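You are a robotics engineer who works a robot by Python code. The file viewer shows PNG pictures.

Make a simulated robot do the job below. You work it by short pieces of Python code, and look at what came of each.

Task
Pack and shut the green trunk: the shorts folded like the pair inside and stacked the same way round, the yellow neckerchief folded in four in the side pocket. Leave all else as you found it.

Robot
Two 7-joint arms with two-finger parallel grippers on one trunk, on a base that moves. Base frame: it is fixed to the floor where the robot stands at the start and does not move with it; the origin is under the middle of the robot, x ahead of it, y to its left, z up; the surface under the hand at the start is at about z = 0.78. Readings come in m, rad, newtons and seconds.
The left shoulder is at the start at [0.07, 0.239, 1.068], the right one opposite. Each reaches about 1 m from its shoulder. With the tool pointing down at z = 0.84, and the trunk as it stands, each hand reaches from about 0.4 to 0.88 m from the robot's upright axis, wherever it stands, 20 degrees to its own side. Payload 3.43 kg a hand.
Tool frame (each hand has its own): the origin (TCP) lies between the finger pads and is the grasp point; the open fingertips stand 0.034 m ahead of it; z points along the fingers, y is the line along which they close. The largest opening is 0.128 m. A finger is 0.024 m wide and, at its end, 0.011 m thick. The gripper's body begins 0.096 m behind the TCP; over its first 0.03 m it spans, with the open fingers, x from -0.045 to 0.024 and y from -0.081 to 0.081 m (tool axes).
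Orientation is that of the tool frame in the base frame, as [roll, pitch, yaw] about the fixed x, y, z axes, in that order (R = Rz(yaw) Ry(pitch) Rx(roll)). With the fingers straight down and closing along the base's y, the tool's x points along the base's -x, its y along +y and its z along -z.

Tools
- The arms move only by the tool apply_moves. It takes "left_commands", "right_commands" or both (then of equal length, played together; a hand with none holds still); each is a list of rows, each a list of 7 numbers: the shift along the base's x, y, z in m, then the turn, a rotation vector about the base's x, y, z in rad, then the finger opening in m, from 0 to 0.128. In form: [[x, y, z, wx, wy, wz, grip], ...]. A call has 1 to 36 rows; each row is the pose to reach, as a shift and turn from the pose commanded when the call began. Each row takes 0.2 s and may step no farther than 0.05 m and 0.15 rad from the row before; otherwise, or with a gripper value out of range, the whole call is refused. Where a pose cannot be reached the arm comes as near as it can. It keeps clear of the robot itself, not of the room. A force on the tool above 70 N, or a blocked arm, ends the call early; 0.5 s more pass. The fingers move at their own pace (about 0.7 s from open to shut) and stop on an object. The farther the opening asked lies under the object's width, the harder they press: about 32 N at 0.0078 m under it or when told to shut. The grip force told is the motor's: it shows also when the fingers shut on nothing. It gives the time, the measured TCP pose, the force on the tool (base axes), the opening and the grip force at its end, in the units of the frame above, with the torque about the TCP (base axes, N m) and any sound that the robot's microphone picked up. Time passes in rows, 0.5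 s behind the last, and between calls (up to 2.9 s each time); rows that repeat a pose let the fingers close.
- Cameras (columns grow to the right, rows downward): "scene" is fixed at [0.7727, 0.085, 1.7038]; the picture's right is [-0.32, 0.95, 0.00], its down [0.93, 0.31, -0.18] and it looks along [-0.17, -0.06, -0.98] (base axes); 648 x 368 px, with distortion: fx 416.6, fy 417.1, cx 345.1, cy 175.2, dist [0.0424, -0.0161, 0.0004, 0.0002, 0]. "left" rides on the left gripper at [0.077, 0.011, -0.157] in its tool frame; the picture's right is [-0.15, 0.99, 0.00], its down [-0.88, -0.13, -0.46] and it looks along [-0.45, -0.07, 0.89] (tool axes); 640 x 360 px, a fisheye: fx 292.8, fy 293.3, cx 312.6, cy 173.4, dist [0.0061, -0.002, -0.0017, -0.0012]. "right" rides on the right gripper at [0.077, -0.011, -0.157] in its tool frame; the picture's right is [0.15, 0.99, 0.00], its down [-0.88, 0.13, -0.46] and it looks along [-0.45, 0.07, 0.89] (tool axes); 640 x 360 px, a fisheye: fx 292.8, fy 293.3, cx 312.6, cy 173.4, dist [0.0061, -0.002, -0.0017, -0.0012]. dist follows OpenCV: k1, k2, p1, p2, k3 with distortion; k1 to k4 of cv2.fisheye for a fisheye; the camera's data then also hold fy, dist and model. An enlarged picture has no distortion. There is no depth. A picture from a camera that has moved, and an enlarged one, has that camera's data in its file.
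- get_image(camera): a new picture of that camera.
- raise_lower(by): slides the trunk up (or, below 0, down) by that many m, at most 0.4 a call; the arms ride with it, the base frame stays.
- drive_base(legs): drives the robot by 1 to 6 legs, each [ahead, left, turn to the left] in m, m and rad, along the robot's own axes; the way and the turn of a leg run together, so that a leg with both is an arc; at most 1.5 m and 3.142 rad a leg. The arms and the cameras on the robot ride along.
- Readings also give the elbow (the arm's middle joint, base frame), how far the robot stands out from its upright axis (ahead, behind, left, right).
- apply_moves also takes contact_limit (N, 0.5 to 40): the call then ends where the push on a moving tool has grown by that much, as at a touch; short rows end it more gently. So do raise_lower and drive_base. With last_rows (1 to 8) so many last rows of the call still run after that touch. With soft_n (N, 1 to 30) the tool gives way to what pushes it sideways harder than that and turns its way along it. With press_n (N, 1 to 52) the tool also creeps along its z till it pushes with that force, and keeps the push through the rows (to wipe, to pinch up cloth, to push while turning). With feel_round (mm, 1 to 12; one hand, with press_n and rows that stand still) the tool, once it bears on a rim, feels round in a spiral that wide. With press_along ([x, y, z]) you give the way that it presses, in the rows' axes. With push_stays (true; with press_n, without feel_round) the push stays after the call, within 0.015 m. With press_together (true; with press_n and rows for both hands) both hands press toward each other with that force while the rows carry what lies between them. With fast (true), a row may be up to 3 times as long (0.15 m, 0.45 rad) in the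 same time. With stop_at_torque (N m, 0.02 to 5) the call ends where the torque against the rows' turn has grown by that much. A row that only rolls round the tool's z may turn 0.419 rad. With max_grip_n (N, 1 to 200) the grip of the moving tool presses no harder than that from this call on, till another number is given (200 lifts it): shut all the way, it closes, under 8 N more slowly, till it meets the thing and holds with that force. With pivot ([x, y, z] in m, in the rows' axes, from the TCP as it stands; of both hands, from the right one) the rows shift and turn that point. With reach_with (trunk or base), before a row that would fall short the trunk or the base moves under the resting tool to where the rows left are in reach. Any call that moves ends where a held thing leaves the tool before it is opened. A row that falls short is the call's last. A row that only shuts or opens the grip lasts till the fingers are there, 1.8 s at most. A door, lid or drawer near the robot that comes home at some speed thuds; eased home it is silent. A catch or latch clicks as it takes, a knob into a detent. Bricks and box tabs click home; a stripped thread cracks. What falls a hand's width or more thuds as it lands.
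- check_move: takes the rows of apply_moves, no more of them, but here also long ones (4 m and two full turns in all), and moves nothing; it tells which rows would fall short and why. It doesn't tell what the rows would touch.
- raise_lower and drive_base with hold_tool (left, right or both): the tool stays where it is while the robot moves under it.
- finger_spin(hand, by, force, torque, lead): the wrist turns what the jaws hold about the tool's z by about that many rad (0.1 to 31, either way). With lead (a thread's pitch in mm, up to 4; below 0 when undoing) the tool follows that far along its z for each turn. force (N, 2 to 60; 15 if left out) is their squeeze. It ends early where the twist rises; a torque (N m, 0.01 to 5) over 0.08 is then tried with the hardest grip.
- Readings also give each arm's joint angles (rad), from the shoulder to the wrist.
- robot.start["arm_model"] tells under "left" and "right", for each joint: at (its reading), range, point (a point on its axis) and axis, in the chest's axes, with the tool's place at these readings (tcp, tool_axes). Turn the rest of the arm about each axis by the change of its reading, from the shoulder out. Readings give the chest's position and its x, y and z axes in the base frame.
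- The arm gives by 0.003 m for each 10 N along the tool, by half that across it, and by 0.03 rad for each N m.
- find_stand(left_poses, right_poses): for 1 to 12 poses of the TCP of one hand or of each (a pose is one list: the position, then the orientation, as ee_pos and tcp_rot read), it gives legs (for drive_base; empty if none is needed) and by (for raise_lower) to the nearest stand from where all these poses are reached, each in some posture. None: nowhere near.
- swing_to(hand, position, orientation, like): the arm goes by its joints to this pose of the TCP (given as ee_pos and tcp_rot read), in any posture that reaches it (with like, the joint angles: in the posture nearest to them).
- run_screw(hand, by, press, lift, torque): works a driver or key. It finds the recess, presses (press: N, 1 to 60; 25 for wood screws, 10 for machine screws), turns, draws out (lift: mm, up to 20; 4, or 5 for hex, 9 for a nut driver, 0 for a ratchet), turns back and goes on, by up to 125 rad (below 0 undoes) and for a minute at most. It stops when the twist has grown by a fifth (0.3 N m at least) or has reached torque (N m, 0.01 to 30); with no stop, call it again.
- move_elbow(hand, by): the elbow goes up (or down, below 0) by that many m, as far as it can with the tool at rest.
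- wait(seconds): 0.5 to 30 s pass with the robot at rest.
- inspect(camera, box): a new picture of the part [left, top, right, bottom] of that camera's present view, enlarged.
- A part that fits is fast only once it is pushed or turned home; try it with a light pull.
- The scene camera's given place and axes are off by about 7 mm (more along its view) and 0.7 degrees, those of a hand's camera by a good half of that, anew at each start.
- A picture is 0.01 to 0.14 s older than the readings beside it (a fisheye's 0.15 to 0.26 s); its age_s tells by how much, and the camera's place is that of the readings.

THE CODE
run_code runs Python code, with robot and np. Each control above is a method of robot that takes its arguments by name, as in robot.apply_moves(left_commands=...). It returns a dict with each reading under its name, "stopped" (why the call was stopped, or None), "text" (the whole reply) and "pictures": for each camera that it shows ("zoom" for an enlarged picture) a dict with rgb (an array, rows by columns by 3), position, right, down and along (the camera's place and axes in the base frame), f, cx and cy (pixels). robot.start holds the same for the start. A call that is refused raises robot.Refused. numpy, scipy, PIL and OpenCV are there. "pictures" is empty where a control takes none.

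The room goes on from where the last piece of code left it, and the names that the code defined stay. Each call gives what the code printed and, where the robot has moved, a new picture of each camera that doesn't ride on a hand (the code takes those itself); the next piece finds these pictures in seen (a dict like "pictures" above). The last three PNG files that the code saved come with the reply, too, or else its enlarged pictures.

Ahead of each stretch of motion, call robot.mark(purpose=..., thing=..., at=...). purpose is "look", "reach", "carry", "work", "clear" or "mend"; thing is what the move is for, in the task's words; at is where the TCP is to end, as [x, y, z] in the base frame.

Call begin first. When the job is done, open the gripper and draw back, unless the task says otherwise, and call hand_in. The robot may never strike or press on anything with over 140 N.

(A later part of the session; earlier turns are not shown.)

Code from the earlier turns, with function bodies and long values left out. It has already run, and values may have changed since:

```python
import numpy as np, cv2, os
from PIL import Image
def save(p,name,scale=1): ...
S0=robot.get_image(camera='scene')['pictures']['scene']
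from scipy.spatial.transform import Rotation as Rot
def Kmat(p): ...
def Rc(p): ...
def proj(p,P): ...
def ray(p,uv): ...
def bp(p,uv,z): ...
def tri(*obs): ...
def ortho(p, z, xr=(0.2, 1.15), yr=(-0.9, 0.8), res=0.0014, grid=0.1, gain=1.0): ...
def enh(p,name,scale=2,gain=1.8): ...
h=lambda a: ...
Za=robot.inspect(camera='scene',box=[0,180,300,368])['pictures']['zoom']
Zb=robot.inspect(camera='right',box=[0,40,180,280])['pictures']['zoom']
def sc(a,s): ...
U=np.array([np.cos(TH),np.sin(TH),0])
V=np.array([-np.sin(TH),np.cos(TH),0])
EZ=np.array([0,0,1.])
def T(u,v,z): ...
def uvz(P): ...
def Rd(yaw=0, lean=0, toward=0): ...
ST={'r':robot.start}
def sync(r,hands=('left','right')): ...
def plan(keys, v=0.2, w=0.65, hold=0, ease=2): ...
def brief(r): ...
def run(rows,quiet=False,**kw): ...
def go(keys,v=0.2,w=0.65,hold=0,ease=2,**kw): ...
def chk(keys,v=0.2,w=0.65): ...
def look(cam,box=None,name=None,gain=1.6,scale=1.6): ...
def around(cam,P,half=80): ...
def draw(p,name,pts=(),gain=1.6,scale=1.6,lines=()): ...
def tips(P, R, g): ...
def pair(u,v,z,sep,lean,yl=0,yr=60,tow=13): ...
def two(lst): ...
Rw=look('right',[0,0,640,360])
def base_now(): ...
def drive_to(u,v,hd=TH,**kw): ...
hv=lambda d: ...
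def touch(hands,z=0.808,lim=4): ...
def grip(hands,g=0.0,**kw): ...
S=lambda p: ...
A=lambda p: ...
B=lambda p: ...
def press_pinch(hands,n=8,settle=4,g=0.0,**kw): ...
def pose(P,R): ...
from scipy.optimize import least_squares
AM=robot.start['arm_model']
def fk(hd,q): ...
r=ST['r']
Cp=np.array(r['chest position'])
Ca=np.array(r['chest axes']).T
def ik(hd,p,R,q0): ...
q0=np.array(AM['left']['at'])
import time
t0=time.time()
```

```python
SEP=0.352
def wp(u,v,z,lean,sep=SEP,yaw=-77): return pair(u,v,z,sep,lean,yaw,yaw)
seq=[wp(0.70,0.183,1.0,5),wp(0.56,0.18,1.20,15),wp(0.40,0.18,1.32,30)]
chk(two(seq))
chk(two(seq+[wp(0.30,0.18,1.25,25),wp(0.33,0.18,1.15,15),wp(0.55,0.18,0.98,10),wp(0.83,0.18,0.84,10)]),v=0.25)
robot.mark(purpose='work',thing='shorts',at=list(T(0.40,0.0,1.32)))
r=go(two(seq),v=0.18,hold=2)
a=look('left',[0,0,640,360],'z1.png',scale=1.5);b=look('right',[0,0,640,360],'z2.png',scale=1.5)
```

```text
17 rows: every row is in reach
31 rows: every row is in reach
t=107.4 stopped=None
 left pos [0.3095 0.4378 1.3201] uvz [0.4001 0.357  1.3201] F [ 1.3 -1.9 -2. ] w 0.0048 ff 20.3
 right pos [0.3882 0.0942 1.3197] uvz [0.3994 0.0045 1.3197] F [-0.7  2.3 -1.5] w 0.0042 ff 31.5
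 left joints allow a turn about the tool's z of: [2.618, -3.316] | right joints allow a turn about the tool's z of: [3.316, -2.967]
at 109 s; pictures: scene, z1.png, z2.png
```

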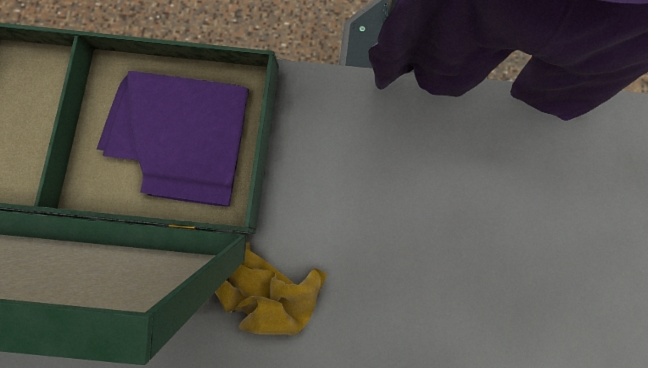

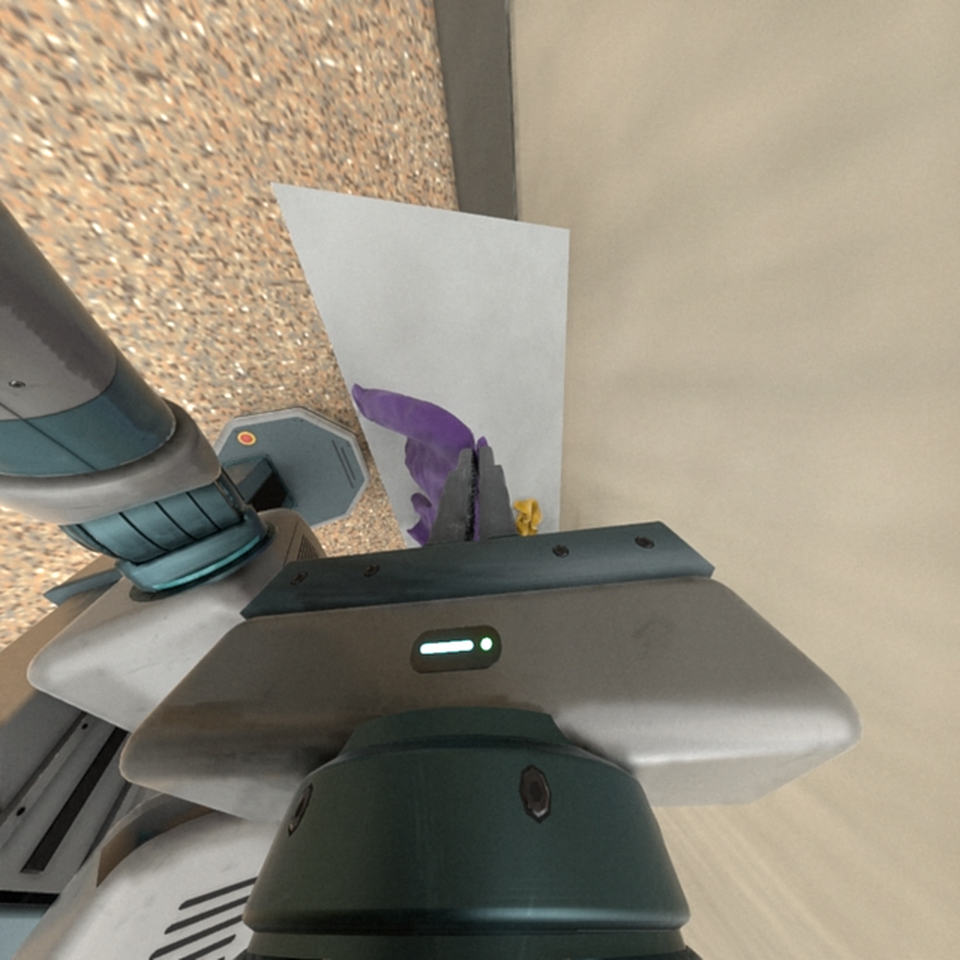

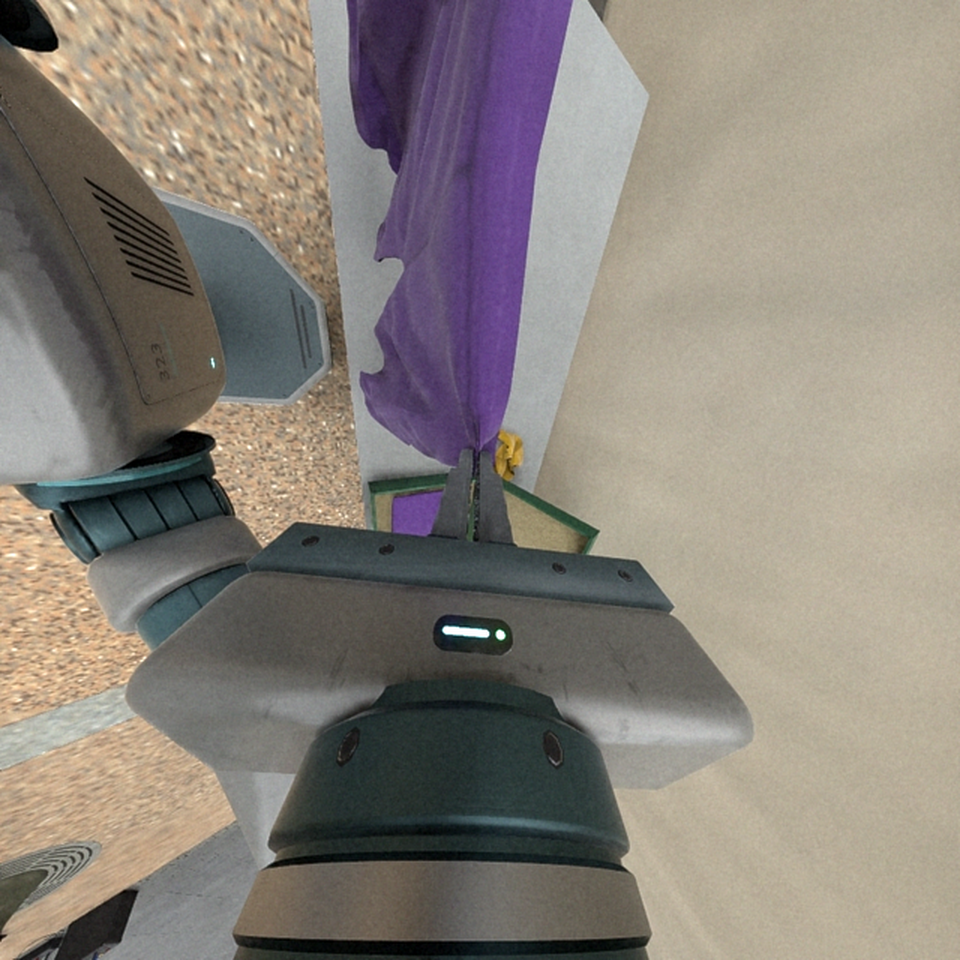

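```python
seq=[wp(0.335,0.18,1.275,27),wp(0.40,0.18,1.20,22),wp(0.60,0.18,1.02,15),wp(0.79,0.18,0.865,15),wp(0.855,0.18,0.832,18)]
chk(two(seq),v=0.16)
robot.mark(purpose='carry',thing='shorts',at=list(T(0.855,0.0,0.832)))
r=go(two(seq),v=0.16)
s=look('scene',[320,60,648,340],'z3.png',scale=2.2,gain=2.0)
a=look('left',[0,0,640,360],'z1.png',scale=1.5);b=look('right',[0,0,640,360],'z2.png',scale=1.5)
```

```text
27 rows: every row is in reach
t=117.5 stopped=None
 left pos [0.7523 0.5396 0.8322] uvz [0.8544 0.3565 0.8322] F [-0.6 -2.1 -0.5] w 0.0048 ff 20.0
 right pos [0.8312 0.1959 0.8317] uvz [0.854  0.0039 0.8317] F [-1.7  0.9 -0.4] w 0.0042 ff 32.2
 left joints allow a turn about the tool's z of: [2.094, -3.84] | right joints allow a turn about the tool's z of: [3.665, -2.269]
at 118 s; pictures: scene, z3.png, z1.png, z2.png
```

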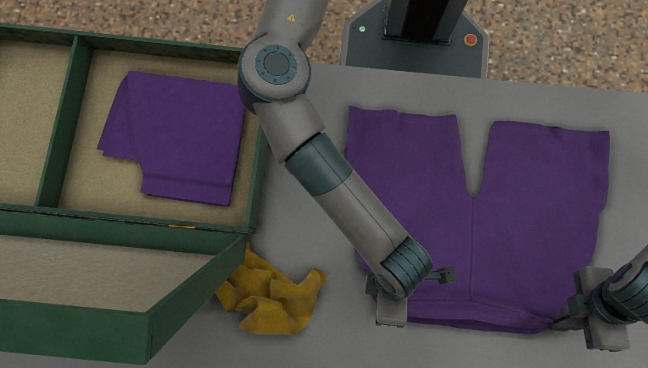

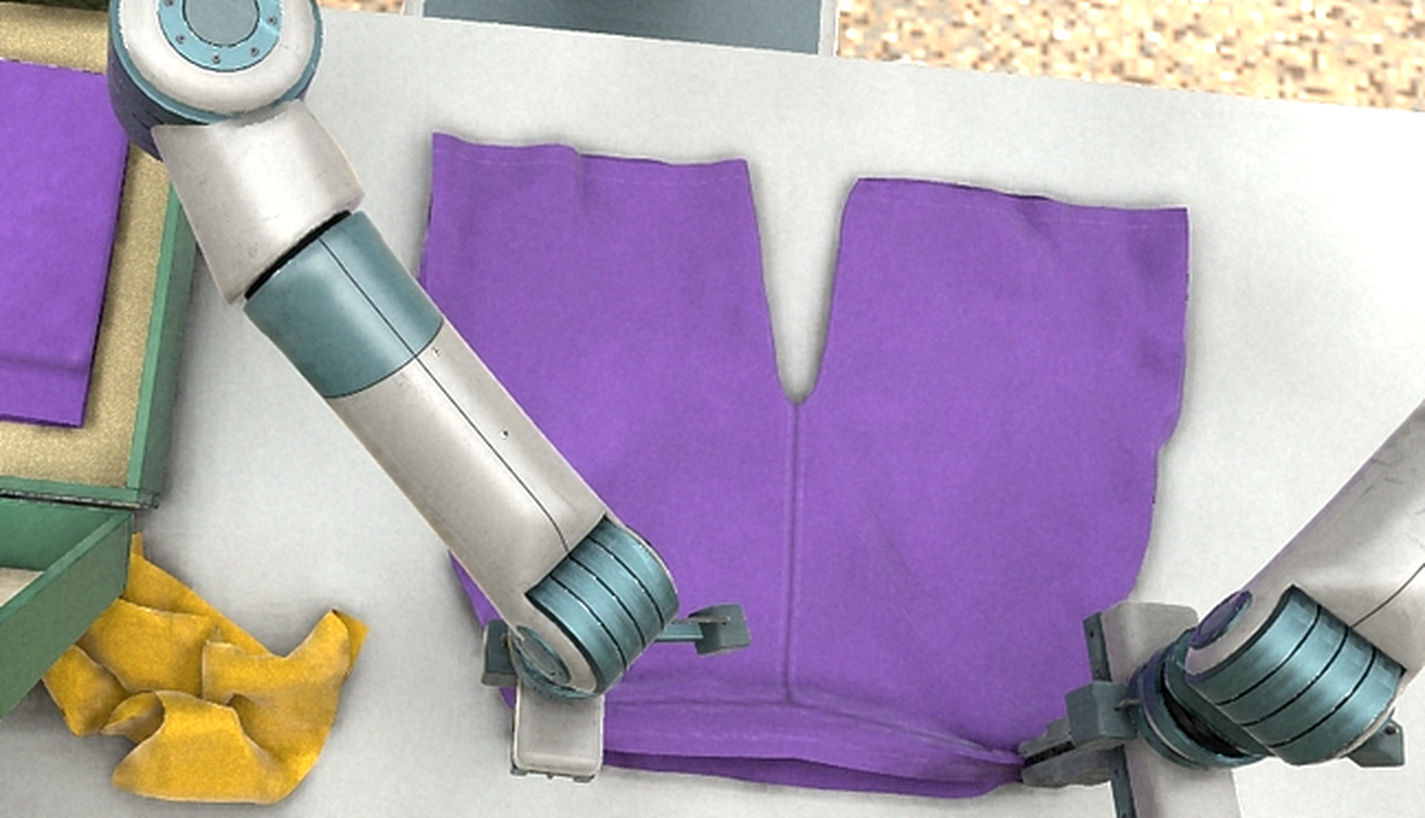

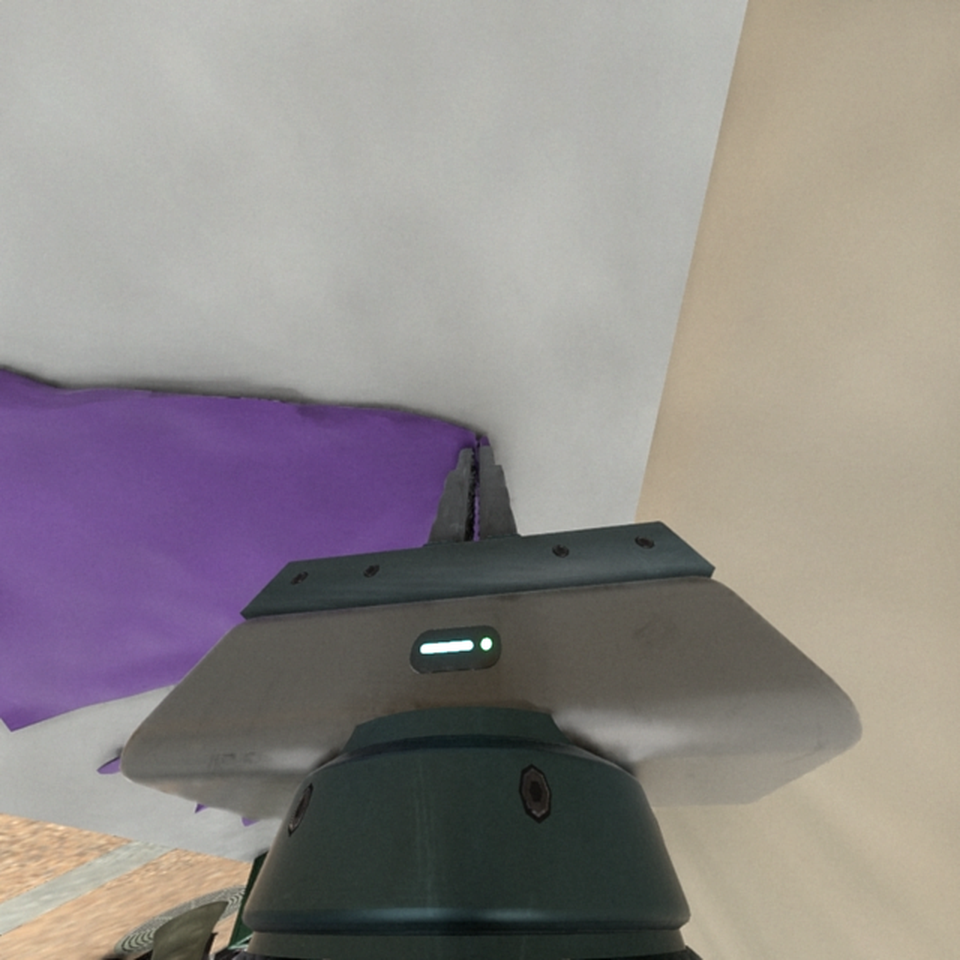

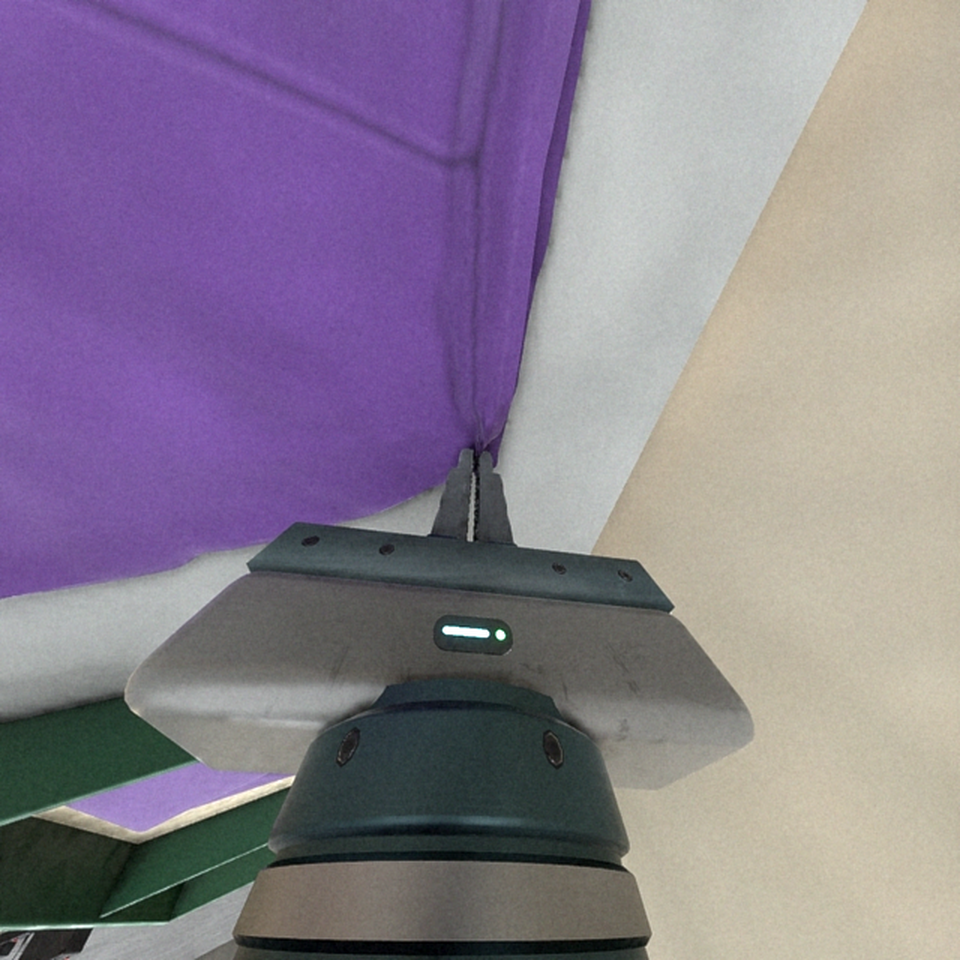

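```python
robot.mark(purpose='clear',thing='shorts',at=list(T(0.83,0.0,0.90)))
grip(['left','right'],0.036,quiet=True)
keys={'left':[(T(0.845,0.358,0.87),None,None),(T(0.76,0.38,0.915),Rd(-60,8,13),None),(T(0.63,0.36,0.92),Rd(-27),0.04)],
      'right':[(T(0.845,0.002,0.87),None,None),(T(0.84,-0.03,0.91),Rd(-60,10,13),None),(T(0.835,-0.08,0.92),Rd(-27,8,-27),0.04)]}
chk(keys); r=go(keys)
def orthoT(p,z,ur=(0.3,1.0),vr=(-0.25,0.6),res=0.0007,grid=0.05,gain=1.8):
    us=np.arange(ur[1],ur[0],-res); vs=np.arange(vr[1],vr[0],-res)
    A_,B_=np.meshgrid(us,vs,indexing='ij'); P=A_[...,None]*U+B_[...,None]*V+EZ*z
    uv=proj(p,P).astype(np.float32)
    im=np.clip(cv2.remap(p['rgb'],uv[...,0],uv[...,1],cv2.INTER_CUBIC).astype(float)*gain,0,255).astype(np.uint8).copy()
    if grid:
        for u in np.arange(np.ceil(ur[0]/grid)*grid,ur[1],grid):
            r_=int(round((ur[1]-u)/res))
            for v in np.arange(np.ceil(vr[0]/grid)*grid,vr[1],grid): cv2.drawMarker(im,(int(round((vr[1]-v)/res)),r_),(0,200,200),cv2.MARKER_CROSS,5,1)
            cv2.putText(im,'%.2f'%u,(2,r_+4),cv2.FONT_HERSHEY_SIMPLEX,0.4,(255,0,0),1)
        for v in np.arange(np.ceil(vr[0]/grid)*grid,vr[1],grid):
            cv2.putText(im,'%.2f'%v,(int(round((vr[1]-v)/res))-16,12),cv2.FONT_HERSHEY_SIMPLEX,0.4,(255,0,0),1)
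    return im
s=look('scene',[320,80,630,360]); Image.fromarray(orthoT(s,0.785)).save('o.png')
```

```text
11 rows: every row is in reach
t=122.2 stopped=None
 left pos [0.5326 0.4935 0.9194] uvz [0.63   0.361  0.9194] F [ 0.5 -0.4  0.1] w 0.0388 ff 0.0
 right pos [0.8306 0.1103 0.9193] uvz [ 0.8341 -0.0794  0.9193] F [-0.6  0.7 -0.5] w 0.0392 ff 0.0
 left joints allow a turn about the tool's z of: [3.316, -2.967] | right joints allow a turn about the tool's z of: [4.887, -1.047]
at 122 s; pictures: scene, o.png
```

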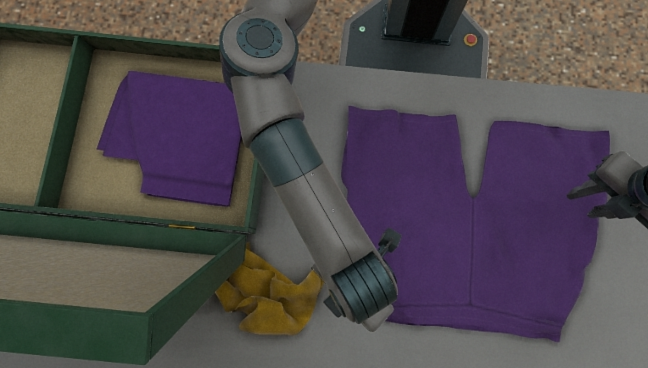

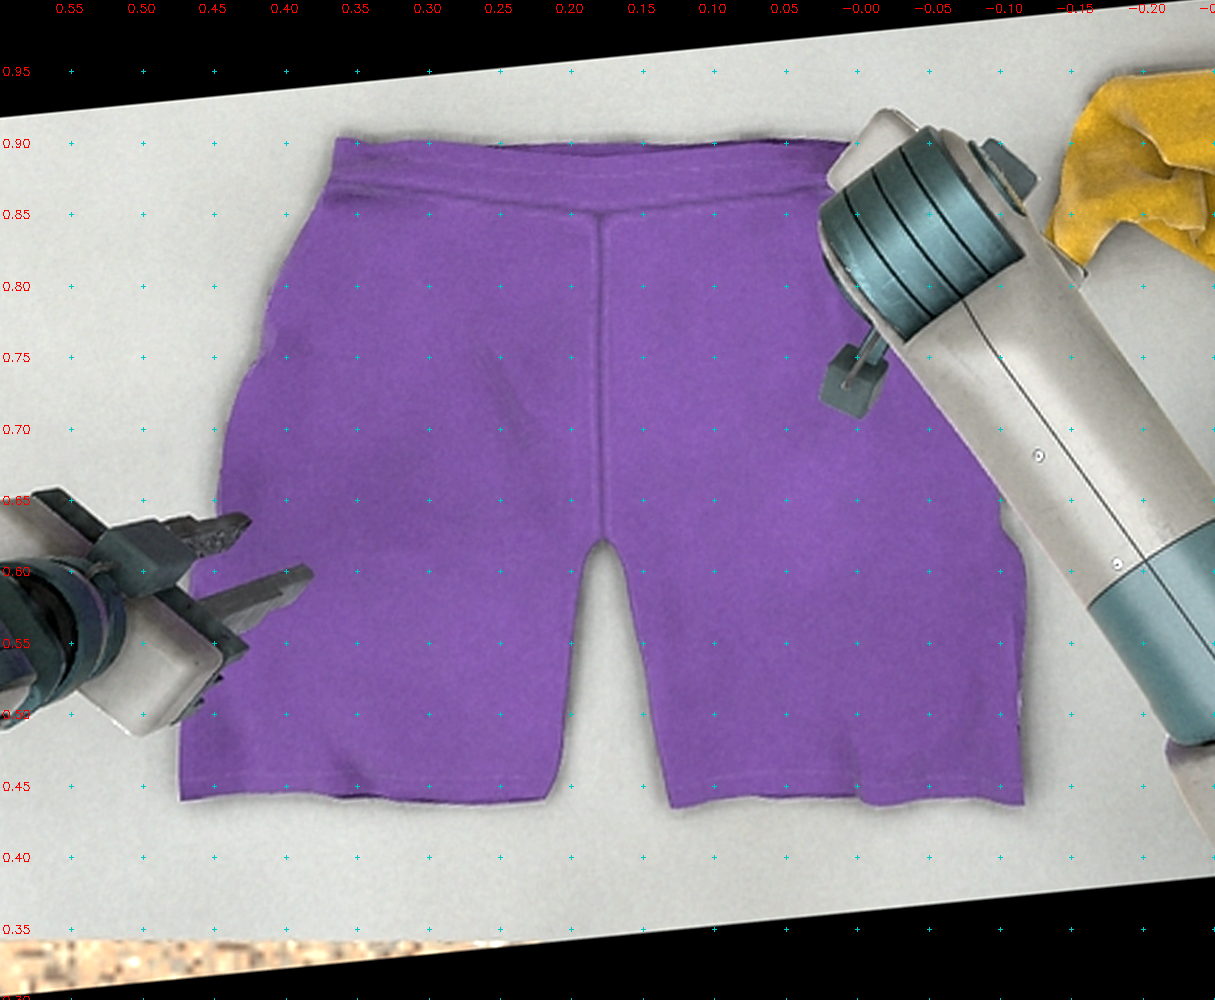

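```python
# lid geometry from the earlier views
print('lid top-left front',[uvz(x) if i==0 else x for i,x in enumerate(tri((Za,sc((600,522),2)),(Rw,sc((297,442),1.4))))])
print('lid inner top-left',[uvz(x) if i==0 else x for i,x in enumerate(tri((Za,sc((578,520),2)),(Rw,sc((293,435),1.4))))])
print('hinge left',[uvz(x) if i==0 else x for i,x in enumerate(tri((Za,sc((715,187),2)),(Rw,sc((312,298),1.4))))])
print('rim near-left',[uvz(x) if i==0 else x for i,x in enumerate(tri((S0,h((549,103))),(Rw,sc((376,70),1.4))))])
for lr,ll in ((0,0),(12,15),(15,25)):
    Rr=[pose(T(0.884,0.332,0.818),Rd(13,lr,13)),pose(T(0.884,0.19,0.94),Rd(13,lr,13)),pose(T(0.884,0.06,0.83),Rd(13,lr,13))]
    Ll=[pose(T(0.456,0.441,0.818),Rd(13)),pose(T(0.456,0.19,1.03),Rd(13,ll/2,193)),pose(T(0.456,-0.05,0.83),Rd(13,ll,193))]
    print(lr,ll,robot.find_stand(right_poses=Rr,left_poses=Ll)['text'])
q0=np.array(AM['left']['at'])
for dz in (-0.42,):
    for x in np.arange(0.85,0.19,-0.05):
        row=''; q=q0.copy()
        for y in np.arange(0.6,-0.41,-0.05):
            qq,e=ik('left',np.array([x,y,dz]),Rd(0).as_matrix(),q)
            if e<0.003: q=qq
            row+='#' if e<0.003 else '.'
        print('%.2f'%x,row)
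```

```text
lid top-left front [array([ 0.8545, -0.2759,  1.2383]), [0.012176581131974028, 0.01217658113197403]]
lid inner top-left [array([ 0.8567, -0.2913,  1.2233]), [0.009476454684223297, 0.009476454684223198]]
hinge left [array([ 0.7532, -0.4158,  0.8587]), [0.005753876281442244, 0.005753876281442202]]
rim near-left [array([ 0.354 , -0.2766,  0.8404]), [0.01471033469431564, 0.014710334694315569]]
0 0 legs: [[0.15, -0.225, 0.0], [0.0, 0.0, 1.047]]
by: 0.1
12 15 legs: [[0.15, -0.075, 0.0], [0.0, 0.0, 0.524]]
by: 0.1
15 25 legs: [[0.15, -0.075, 0.0], [0.0, 0.0, 0.524]]
by: 0.1
0.85 .....................
0.80 .....######..........
0.75 ..############.......
0.70 ################.....
0.65 #################....
0.60 #################....
0.55 ##################...
0.50 ##################...
0.45 ##################...
0.40 ##################...
0.35 ##################...
0.30 #####.....########...
0.25 ####........######...
0.20 ###.........#####....
at 122 s; pictures: scene
```

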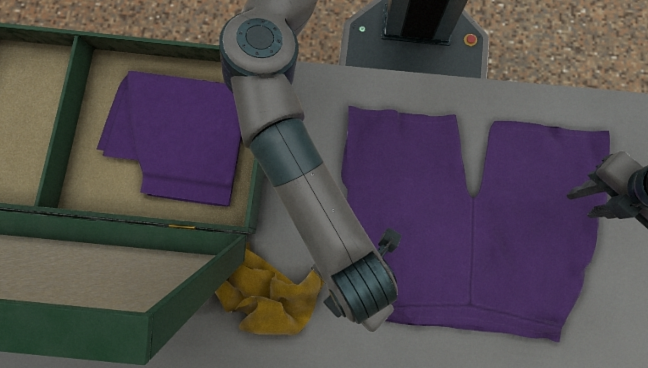

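```python
a=look('left',[0,0,640,360],'z1.png',scale=1.6);b=look('right',[0,0,640,360],'z2.png',scale=1.6)
print(uvz(a['position']),uvz(b['position']))
Image.fromarray(Zb['rgb']).resize((1024,1024)).save('z3.png')
```

```text
[0.5773 0.4185 1.0763] [ 0.7514 -0.0243  1.0642]
at 122 s; pictures: z1.png, z2.png, z3.png
```

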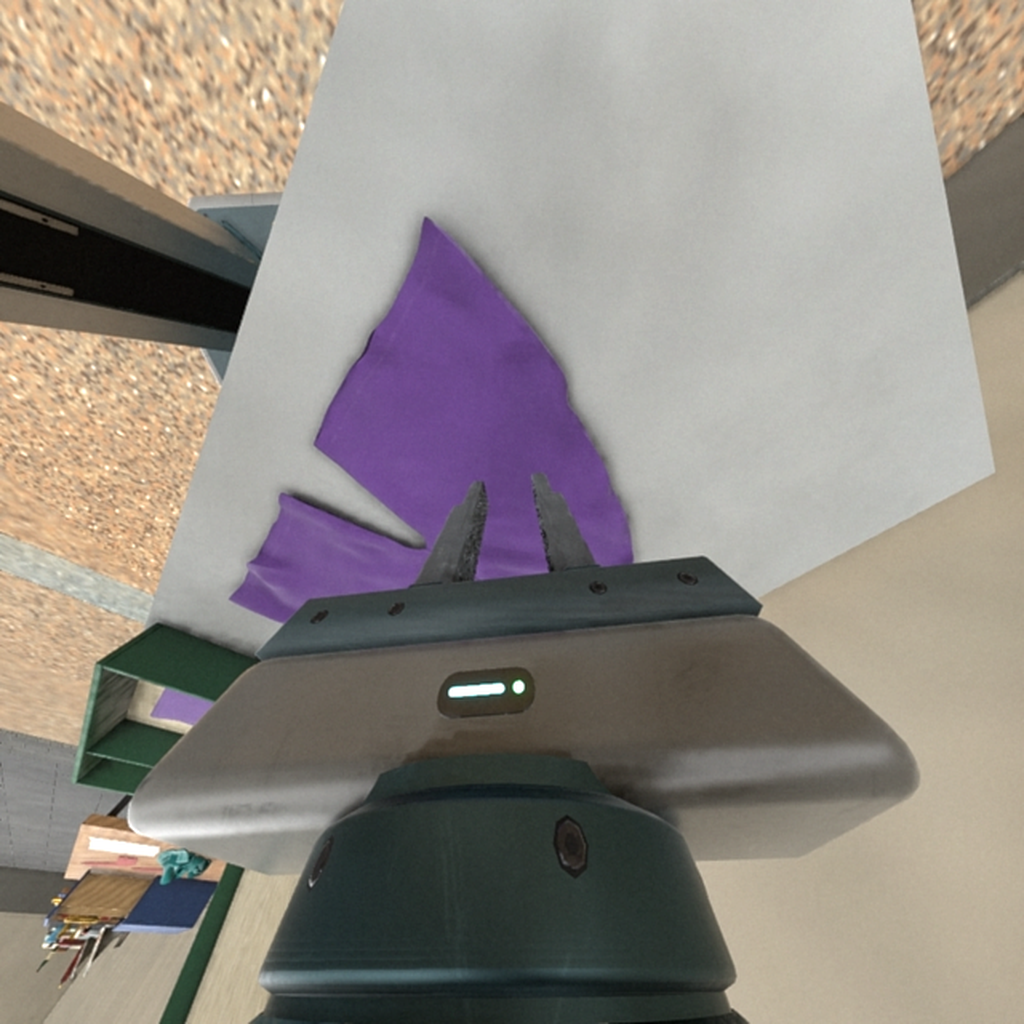

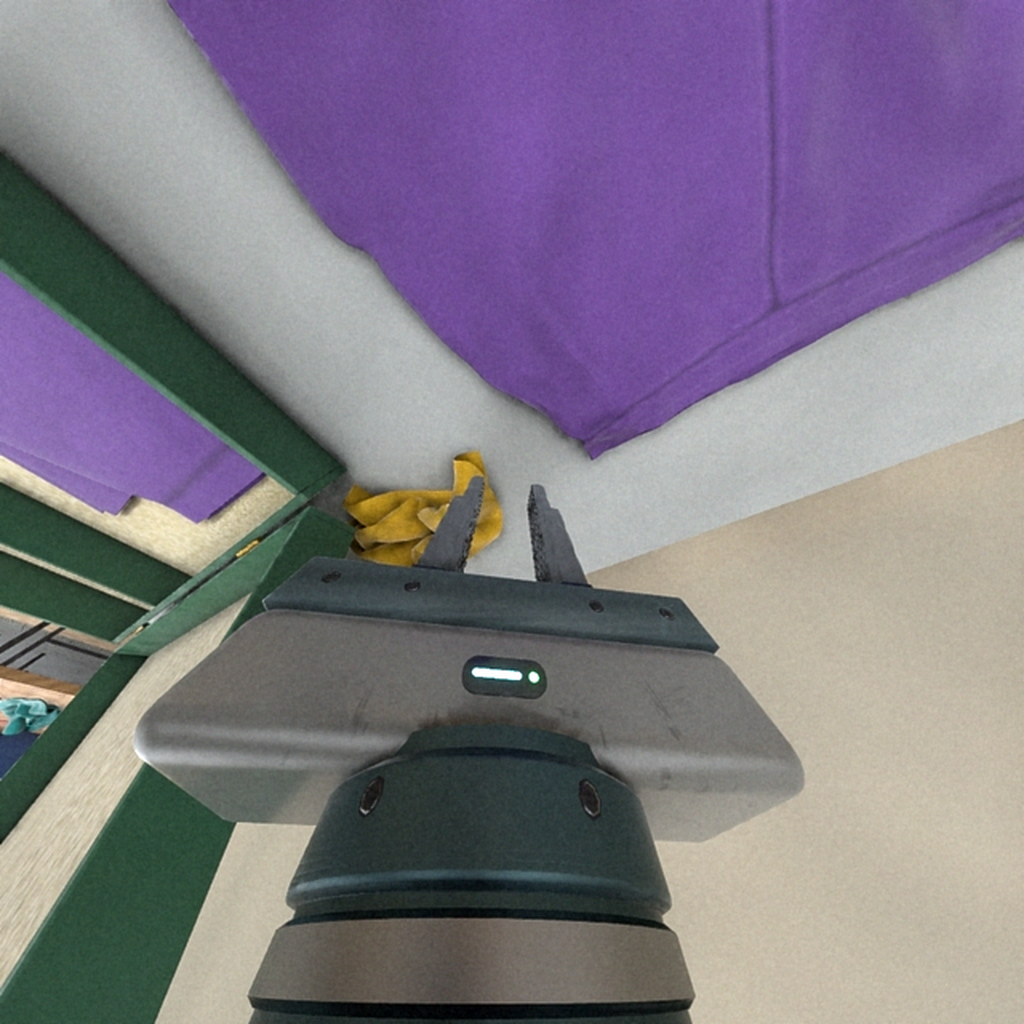

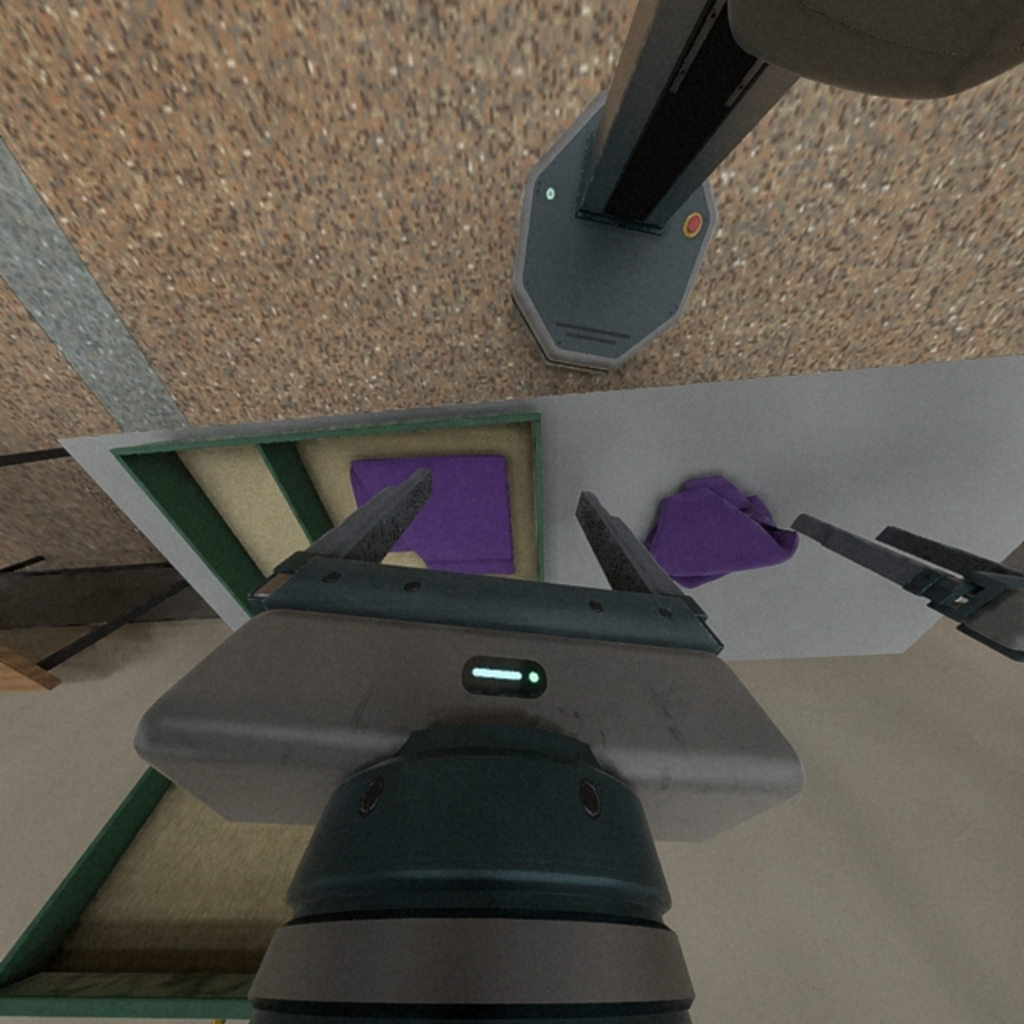

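```python
for px in ((920,97),(800,75),(735,40),(1020,62)):
    v_=ray(Zb,sc(px,1.6)); print(px,[ (Zb['position']+v_*(y-Zb['position'][1])/v_[1]).round(3) for y in (-0.1,0,0.1)])
def simulate(hd,poses,bu,bv,hdeg,cz,q0):
    Rb=Rot.from_euler('z',13+hdeg,degrees=True).as_matrix(); c=T(bu,bv,cz); q=np.array(q0,float); out=[]
    lo,hi=np.array(AM[hd]['range']).T
    for P,R in poses:
        q,e=ik(hd,Rb.T@(P-c),Rb.T@R.as_matrix(),q); _,_,pts=fk(hd,q)
        out.append((e,np.min(np.minimum(q-lo,hi-q)[:6]),uvz(c+Rb@pts[3]),uvz(c+Rb@pts[5]),q.copy()))
    return out
def Rl(yaw,lu,lv):  # lean of the fingers toward +u and +v, deg
    return Rd(yaw,np.hypot(lu,lv),13+np.degrees(np.arctan2(lv,lu)))
Rr=[(T(0.884,0.332,0.818),Rl(13,0,0)),(T(0.884,0.19,0.94),Rl(13,0,10)),(T(0.884,0.06,0.83),Rl(13,0,25))]
Ll=[(T(0.456,0.441,0.818),Rl(13,0,0)),(T(0.456,0.19,1.03),Rl(13,-8,5)),(T(0.456,-0.05,0.83),Rl(13,-18,10))]
for st in ((0.17,-0.07,45),(0.16,-0.10,50),(0.17,-0.03,40)):
    print(st)
    for hd,ps in (('right',Rr),('left',Ll)):
        for o in simulate(hd,ps,*st,1.168,ST['r'][hd+'_joint angles']): print('  ',hd,'err %.3f margin %.2f'%o[:2],'elbow',o[2].round(2),'wrist',o[3].round(2),o[4].round(2))
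```

```text
(920, 97) [array([ 0.274, -0.1  ,  1.061]), array([ 0.187, -0.   ,  0.951]), array([0.101, 0.1  , 0.841])]
(800, 75) [array([ 0.213, -0.1  ,  0.98 ]), array([0.083, 0.   , 0.812]), array([-0.047,  0.1  ,  0.643])]
(735, 40) [array([ 0.126, -0.1  ,  0.876]), array([-0.067,  0.   ,  0.633]), array([-0.261,  0.1  ,  0.39 ])]
(1020, 62) [array([ 0.285, -0.1  ,  1.087]), array([ 0.206, -0.   ,  0.996]), array([0.127, 0.1  , 0.906])]
(0.17, -0.07, 45)
   right err 0.000 margin 0.66 elbow [0.75 0.03 1.13] wrist [0.88 0.33 1.05] [ 1.48  0.31 -1.79  0.79 -1.46  1.34 -1.88]
   right err 0.000 margin 0.68 elbow [ 0.81 -0.18  1.19] wrist [0.88 0.15 1.17] [ 1.67  0.83 -1.72  1.52 -1.48  1.33 -1.68]
   right err 0.000 margin 0.73 elbow [ 0.79 -0.35  1.14] wrist [ 0.88 -0.04  1.04] [ 1.45  1.23 -1.77  1.79 -1.56  0.86 -1.83]
   left err 0.000 margin 0.58 elbow [0.16 0.56 1.18] wrist [0.46 0.44 1.05] [ 1.63  0.58 -1.98  1.85  1.51 -1.2   0.49]
   left err 0.000 margin 0.44 elbow [0.3  0.44 1.35] wrist [0.49 0.17 1.26] [ 2.03  0.13 -1.75  2.08  2.01 -1.4   1.04]
   left err 0.026 margin 0.05 elbow [0.42 0.26 0.98] wrist [ 0.52 -0.05  1.05] [ 1.06 -0.35 -1.6   1.83  1.43 -1.96  1.45]
(0.16, -0.1, 50)
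   right err 0.000 margin 0.66 elbow [0.74 0.03 1.12] wrist [0.88 0.33 1.05] [ 1.48  0.36 -1.78  0.72 -1.44  1.35 -1.92]
   right err 0.000 margin 0.67 elbow [ 0.81 -0.18  1.19] wrist [0.88 0.15 1.17] [ 1.66  0.89 -1.72  1.49 -1.49  1.33 -1.68]
   right err 0.000 margin 0.74 elbow [ 0.79 -0.35  1.15] wrist [ 0.88 -0.04  1.04] [ 1.46  1.29 -1.77  1.77 -1.56  0.85 -1.82]
   left err 0.000 margin 0.55 elbow [0.15 0.51 1.19] wrist [0.46 0.44 1.05] [ 1.65  0.45 -2.02  1.68  1.61 -1.16  0.34]
   left err 0.000 margin 0.48 elbow [0.26 0.4  1.36] wrist [0.49 0.17 1.26] [ 2.06  0.08 -1.81  1.97  2.03 -1.38  0.87]
   left err 0.030 margin 0.05 elbow [0.38 0.25 0.98] wrist [ 0.51 -0.05  1.05] [ 1.08 -0.35 -1.6   1.81  1.41 -1.96  1.33]
(0.17, -0.03, 40)
   right err 0.000 margin 0.67 elbow [0.75 0.03 1.13] wrist [0.88 0.33 1.05] [ 1.49  0.28 -1.79  0.85 -1.47  1.34 -1.88]
   right err 0.000 margin 0.69 elbow [ 0.8  -0.18  1.2 ] wrist [0.88 0.15 1.17] [ 1.67  0.79 -1.72  1.53 -1.47  1.32 -1.72]
   right err 0.000 margin 0.75 elbow [ 0.77 -0.34  1.14] wrist [ 0.88 -0.04  1.04] [ 1.45  1.18 -1.75  1.77 -1.53  0.88 -1.91]
   left err 0.000 margin 0.51 elbow [0.19 0.61 1.18] wrist [0.46 0.44 1.05] [ 1.63  0.66 -1.98  2.    1.45 -1.21  0.66]
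   left err 0.000 margin 0.38 elbow [0.35 0.46 1.35] wrist [0.49 0.17 1.26] [ 2.02  0.13 -1.72  2.14  2.02 -1.4   1.19]
   left err 0.032 margin 0.05 elbow [0.44 0.27 0.97] wrist [ 0.52 -0.04  1.05] [ 1.02 -0.35 -1.57  1.82  1.41 -1.96  1.53]
at 122 s; pictures: none, as the robot has not moved
```

```python
def lid_clear(e,w):
    # distance of forearm segment (uvz) to the open lid (box approximated by points)
    pts=[]
    for t in np.linspace(0,1,12):
        for v in np.linspace(-0.28,-0.92,17): pts.append([0.752+0.103*t,v,0.862+0.376*t])
    pts=np.array(pts); d=w-e; tt=np.clip(((pts-e)@d)/(d@d),0,1)
    return np.min(np.linalg.norm(pts-(e+tt[:,None]*d),axis=1))
RA=(T(0.884,0.19,0.94),Rl(13,25,12)); LA=(T(0.456,0.19,1.04),Rl(13,0,5))
for S1,S2 in (((0.14,0.04,30),(0.07,-0.16,30)),((0.14,0.03,32),(0.08,-0.15,28))):
    print(S1,S2)
    for hd,p1,p2 in (('right',[(T(0.884,0.332,0.818),Rl(13,0,0)),RA],[RA,(T(0.884,0.06,0.83),Rl(13,5,15))]),('left',[(T(0.456,0.441,0.818),Rl(13,0,0)),LA],[LA,(T(0.456,-0.05,0.83),Rl(13,-5,15))])):
        o1=simulate(hd,p1,*S1,1.068,ST['r'][hd+'_joint angles']); o2=simulate(hd,p2,*S2,1.068,o1[-1][4])
        for o in o1+o2: print('  ',hd,'err %.3f margin %.2f'%o[:2],'elbow',o[2].round(2),'wrist',o[3].round(2),'lid %.2f'%lid_clear(o[2],o[3]),o[4].round(2))
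```

```text
(0.14, 0.04, 30) (0.07, -0.16, 30)
   right err 0.000 margin 0.53 elbow [0.71 0.04 1.08] wrist [0.88 0.33 1.05] lid 0.34 [ 1.61  0.17 -1.75  0.77 -1.42  1.48 -2.03]
   right err 0.000 margin 0.64 elbow [ 0.74 -0.19  1.14] wrist [0.78 0.14 1.15] lid 0.12 [ 1.78  0.73 -1.67  1.73 -1.84  1.36 -1.58]
   right err 0.000 margin 0.58 elbow [ 0.64 -0.16  1.12] wrist [0.78 0.14 1.15] lid 0.22 [ 1.7   0.18 -1.63  0.86 -1.78  1.28 -1.89]
   right err 0.000 margin 0.71 elbow [ 0.67 -0.28  1.06] wrist [ 0.86 -0.    1.06] lid 0.11 [ 1.54  0.47 -1.54  1.02 -1.55  1.3  -2.08]
   left err 0.000 margin 0.31 elbow [0.23 0.68 1.14] wrist [0.46 0.44 1.05] lid 0.80 [ 1.82  0.74 -1.94  2.21  1.61 -1.3   0.9 ]
   left err 0.000 margin 0.42 elbow [0.35 0.48 1.34] wrist [0.46 0.17 1.28] lid 0.60 [ 2.24  0.17 -1.6   2.1   2.18 -1.42  1.32]
   left err 0.000 margin 0.42 elbow [0.21 0.4  1.28] wrist [0.46 0.17 1.28] lid 0.60 [ 2.14  0.5  -1.74  1.91  2.02 -1.59  0.83]
   left err 0.000 margin 0.23 elbow [0.4  0.19 1.19] wrist [ 0.48 -0.11  1.06] lid 0.36 [ 1.9  -0.17 -1.88  1.89  1.84 -1.4   1.42]
(0.14, 0.03, 32) (0.08, -0.15, 28)
   right err 0.000 margin 0.53 elbow [0.71 0.04 1.08] wrist [0.88 0.33 1.05] lid 0.34 [ 1.61  0.2  -1.75  0.79 -1.42  1.48 -2.01]
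   right err 0.000 margin 0.63 elbow [ 0.74 -0.19  1.14] wrist [0.78 0.14 1.15] lid 0.12 [ 1.79  0.75 -1.68  1.74 -1.84  1.37 -1.56]
   right err 0.000 margin 0.56 elbow [ 0.64 -0.16  1.13] wrist [0.78 0.14 1.15] lid 0.21 [ 1.71  0.16 -1.63  0.9  -1.79  1.28 -1.87]
   right err 0.000 margin 0.71 elbow [ 0.68 -0.28  1.06] wrist [ 0.86 -0.    1.06] lid 0.10 [ 1.54  0.45 -1.54  1.05 -1.56  1.3  -2.06]
   left err 0.000 margin 0.35 elbow [0.22 0.66 1.14] wrist [0.46 0.44 1.05] lid 0.80 [ 1.82  0.71 -1.94  2.17  1.62 -1.3   0.85]
   left err 0.000 margin 0.43 elbow [0.33 0.48 1.34] wrist [0.46 0.17 1.28] lid 0.60 [ 2.24  0.17 -1.6   2.08  2.18 -1.42  1.27]
   left err 0.000 margin 0.43 elbow [0.22 0.41 1.28] wrist [0.46 0.17 1.28] lid 0.60 [ 2.16  0.54 -1.74  1.97  2.03 -1.58  0.89]
   left err 0.000 margin 0.24 elbow [0.42 0.19 1.2 ] wrist [ 0.48 -0.11  1.06] lid 0.36 [ 1.91 -0.16 -1.89  1.93  1.85 -1.38  1.48]
at 122 s; pictures: none, as the robot has not moved
```

```python
s_flat=s
wl=bp(s,proj(s,T(0.903,0.365,0.785)),0.785)
print('right waist corner',uvz(bp(b,sc((592,460),1.6),0.785)),'left hem corner',uvz(bp(a,sc((427,217),1.6),0.785)))
robot.mark(purpose='reach',thing='shorts',at=list(T(0.884,0.332,0.82)))
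r=drive_to(0.14,0.04,np.radians(43))
keys={'right':[(T(0.884,0.332,0.865),Rd(13),0.042)],'left':[(T(0.458,0.44,0.865),Rd(13),0.042)]}
chk(keys); r=go(keys,v=0.15)
gR=T(0.884,0.332,0.82); gL=T(0.458,0.44,0.82)
a=look('left',around('left',gL-[0,0,0.03],100)); b=look('right',around('right',gR-[0,0,0.03],100))
draw(a,'z1.png',[T(0.44,0.474,0.785)],lines=tips(gL,Rd(13),0.042),gain=1.8)
draw(b,'z2.png',[T(0.903,0.365,0.785)],lines=tips(gR,Rd(13),0.042),gain=1.8)
```

```text
right waist corner [ 0.8992 -0.0074  0.785 ] left hem corner [0.4381 0.4685 0.785 ]
t=124.2 stopped=None
 left pos [0.3887 0.6712 0.9205] uvz [0.5297 0.5666 0.9205] F [ 0.3 -0.2  0.4] w 0.0388 ff 0.1
 right pos [0.8396 0.4898 0.9206] uvz [0.9283 0.2884 0.9206] F [-0.4  0.1  0. ] w 0.0392 ff 0.0
base uv [0.1427 0.0436] 42.51346839870708
6 rows: every row is in reach
t=126.3 stopped=None
 left pos [0.3476 0.5324 0.8646] uvz [0.4585 0.4406 0.8646] F [ 0.2  0.  -0.1] w 0.0418 ff 0.0
 right pos [0.7875 0.5226 0.8645] uvz [0.8849 0.3321 0.8645] F [0.  0.4 0.1] w 0.0422 ff 0.2
 left joints allow a turn about the tool's z of: [3.84, -2.094] | right joints allow a turn about the tool's z of: [5.061, -0.873]
at 126 s; pictures: scene, z1.png, z2.png
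```

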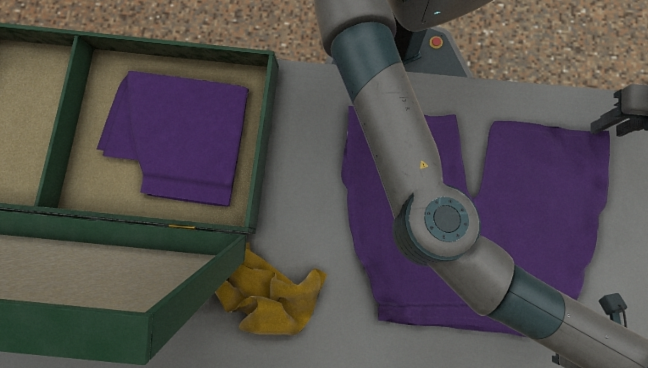

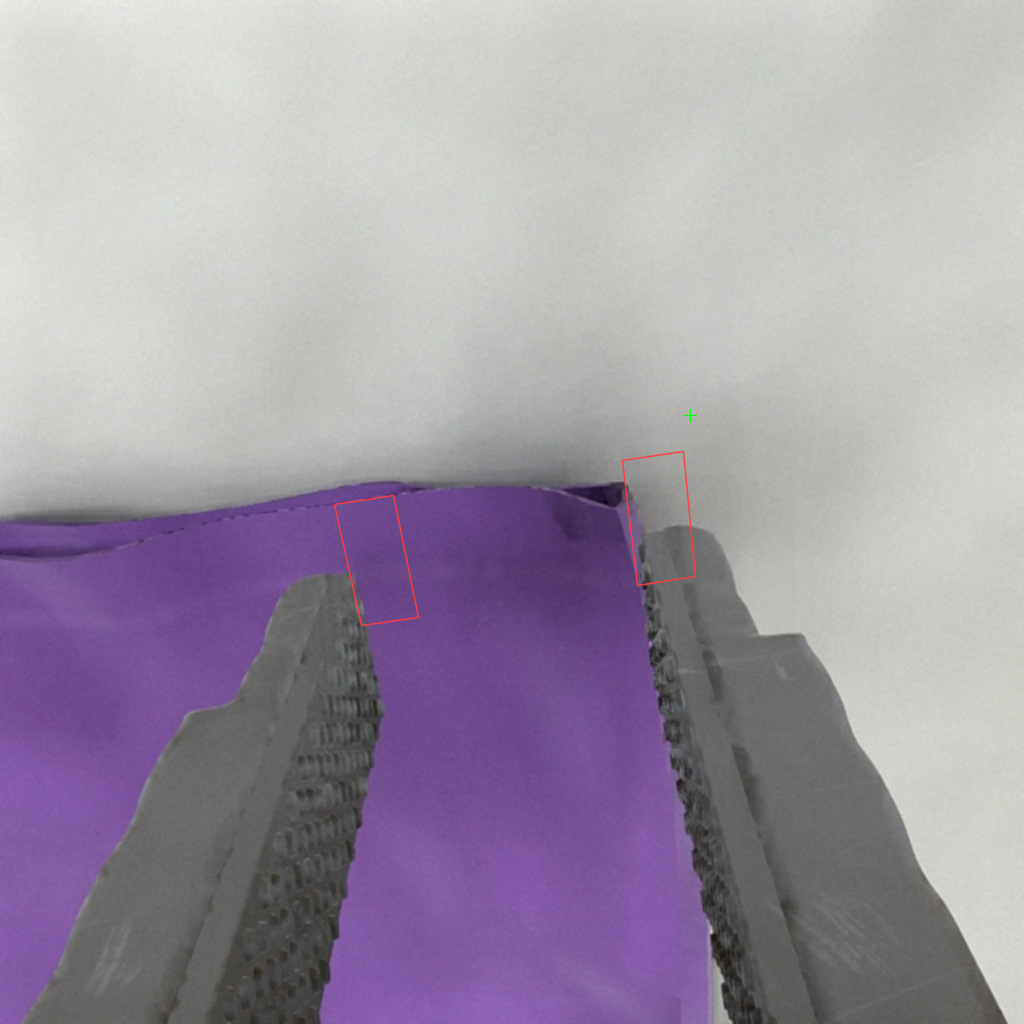

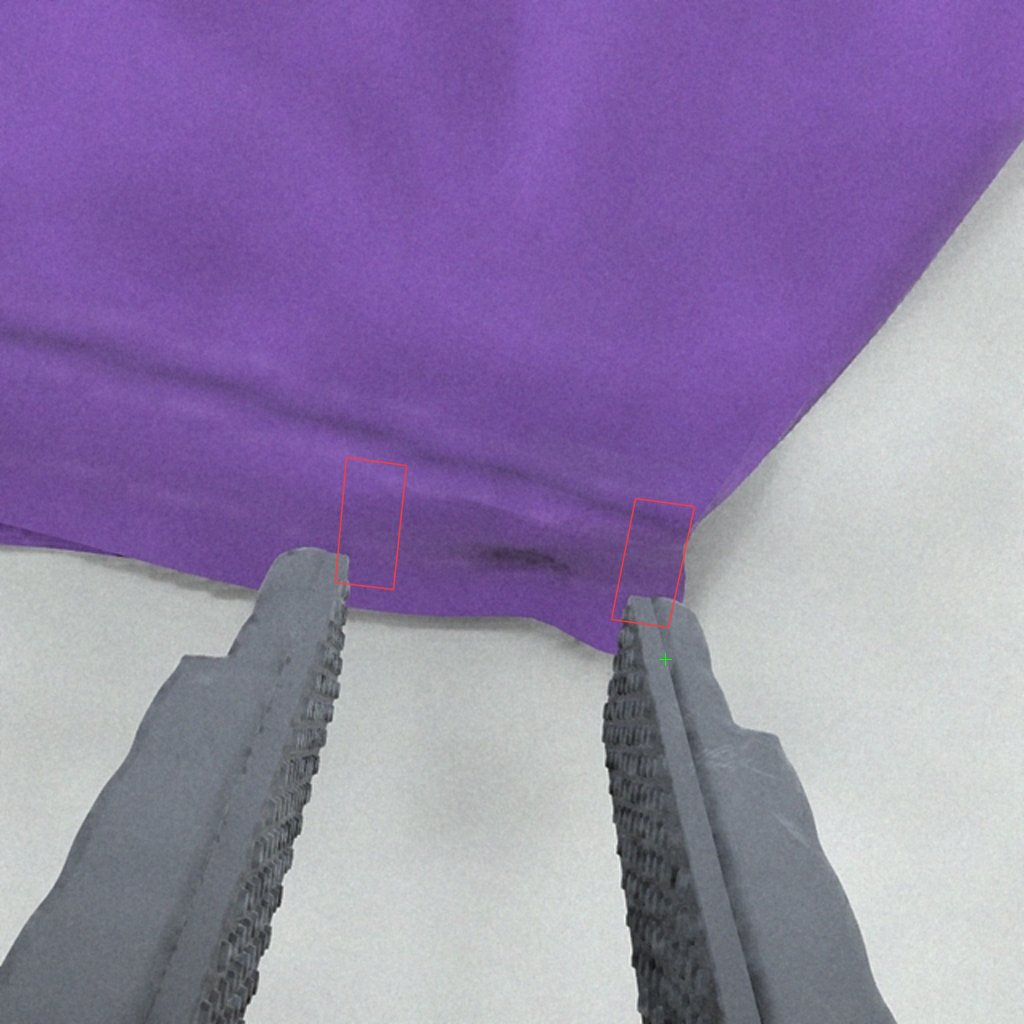

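```python
X,e=tri((a,sc((622,485),1.6)),(s_flat,proj(s_flat,T(0.44,0.474,0.785)))); print(uvz(X),e)
gL=T(0.461,0.429,0.825); gR=T(0.882,0.331,0.825)
r=go({'right':[(gR,None,None)],'left':[(gL,None,None)]},v=0.08,quiet=True)
robot.mark(purpose='work',thing='shorts',at=list(gL))
r=press_pinch(['left','right'],8,5)
a=look('left',around('left',gL-[0,0,0.03],110),'z1.png',gain=1.8); b=look('right',around('right',gR-[0,0,0.03],110),'z2.png',gain=1.8)
s=look('scene',[320,80,630,360]); Image.fromarray(orthoT(s,0.785)).save('o.png')
```

```text
[0.4461 0.4609 0.8041] [0.0015677882775147038, 0.001567788277514552]
 resync left off [ 0.0005  0.0001 -0.0083]
 resync right off [ 0.0004  0.0003 -0.0071]
t=134.5 stopped=None
 left pos [0.3532 0.5218 0.8167] uvz [0.4615 0.429  0.8167] F [ 0.7 -0.4  7.4] w 0.0100 ff 29.8
 right pos [0.7853 0.5212 0.8179] uvz [0.8824 0.3312 0.8179] F [ 0.7 -0.7  8.1] w 0.0080 ff 16.3
 left joints allow a turn about the tool's z of: [3.84, -1.92] | right joints allow a turn about the tool's z of: [5.061, -0.873]
at 135 s; pictures: scene, z1.png, z2.png, o.png
```

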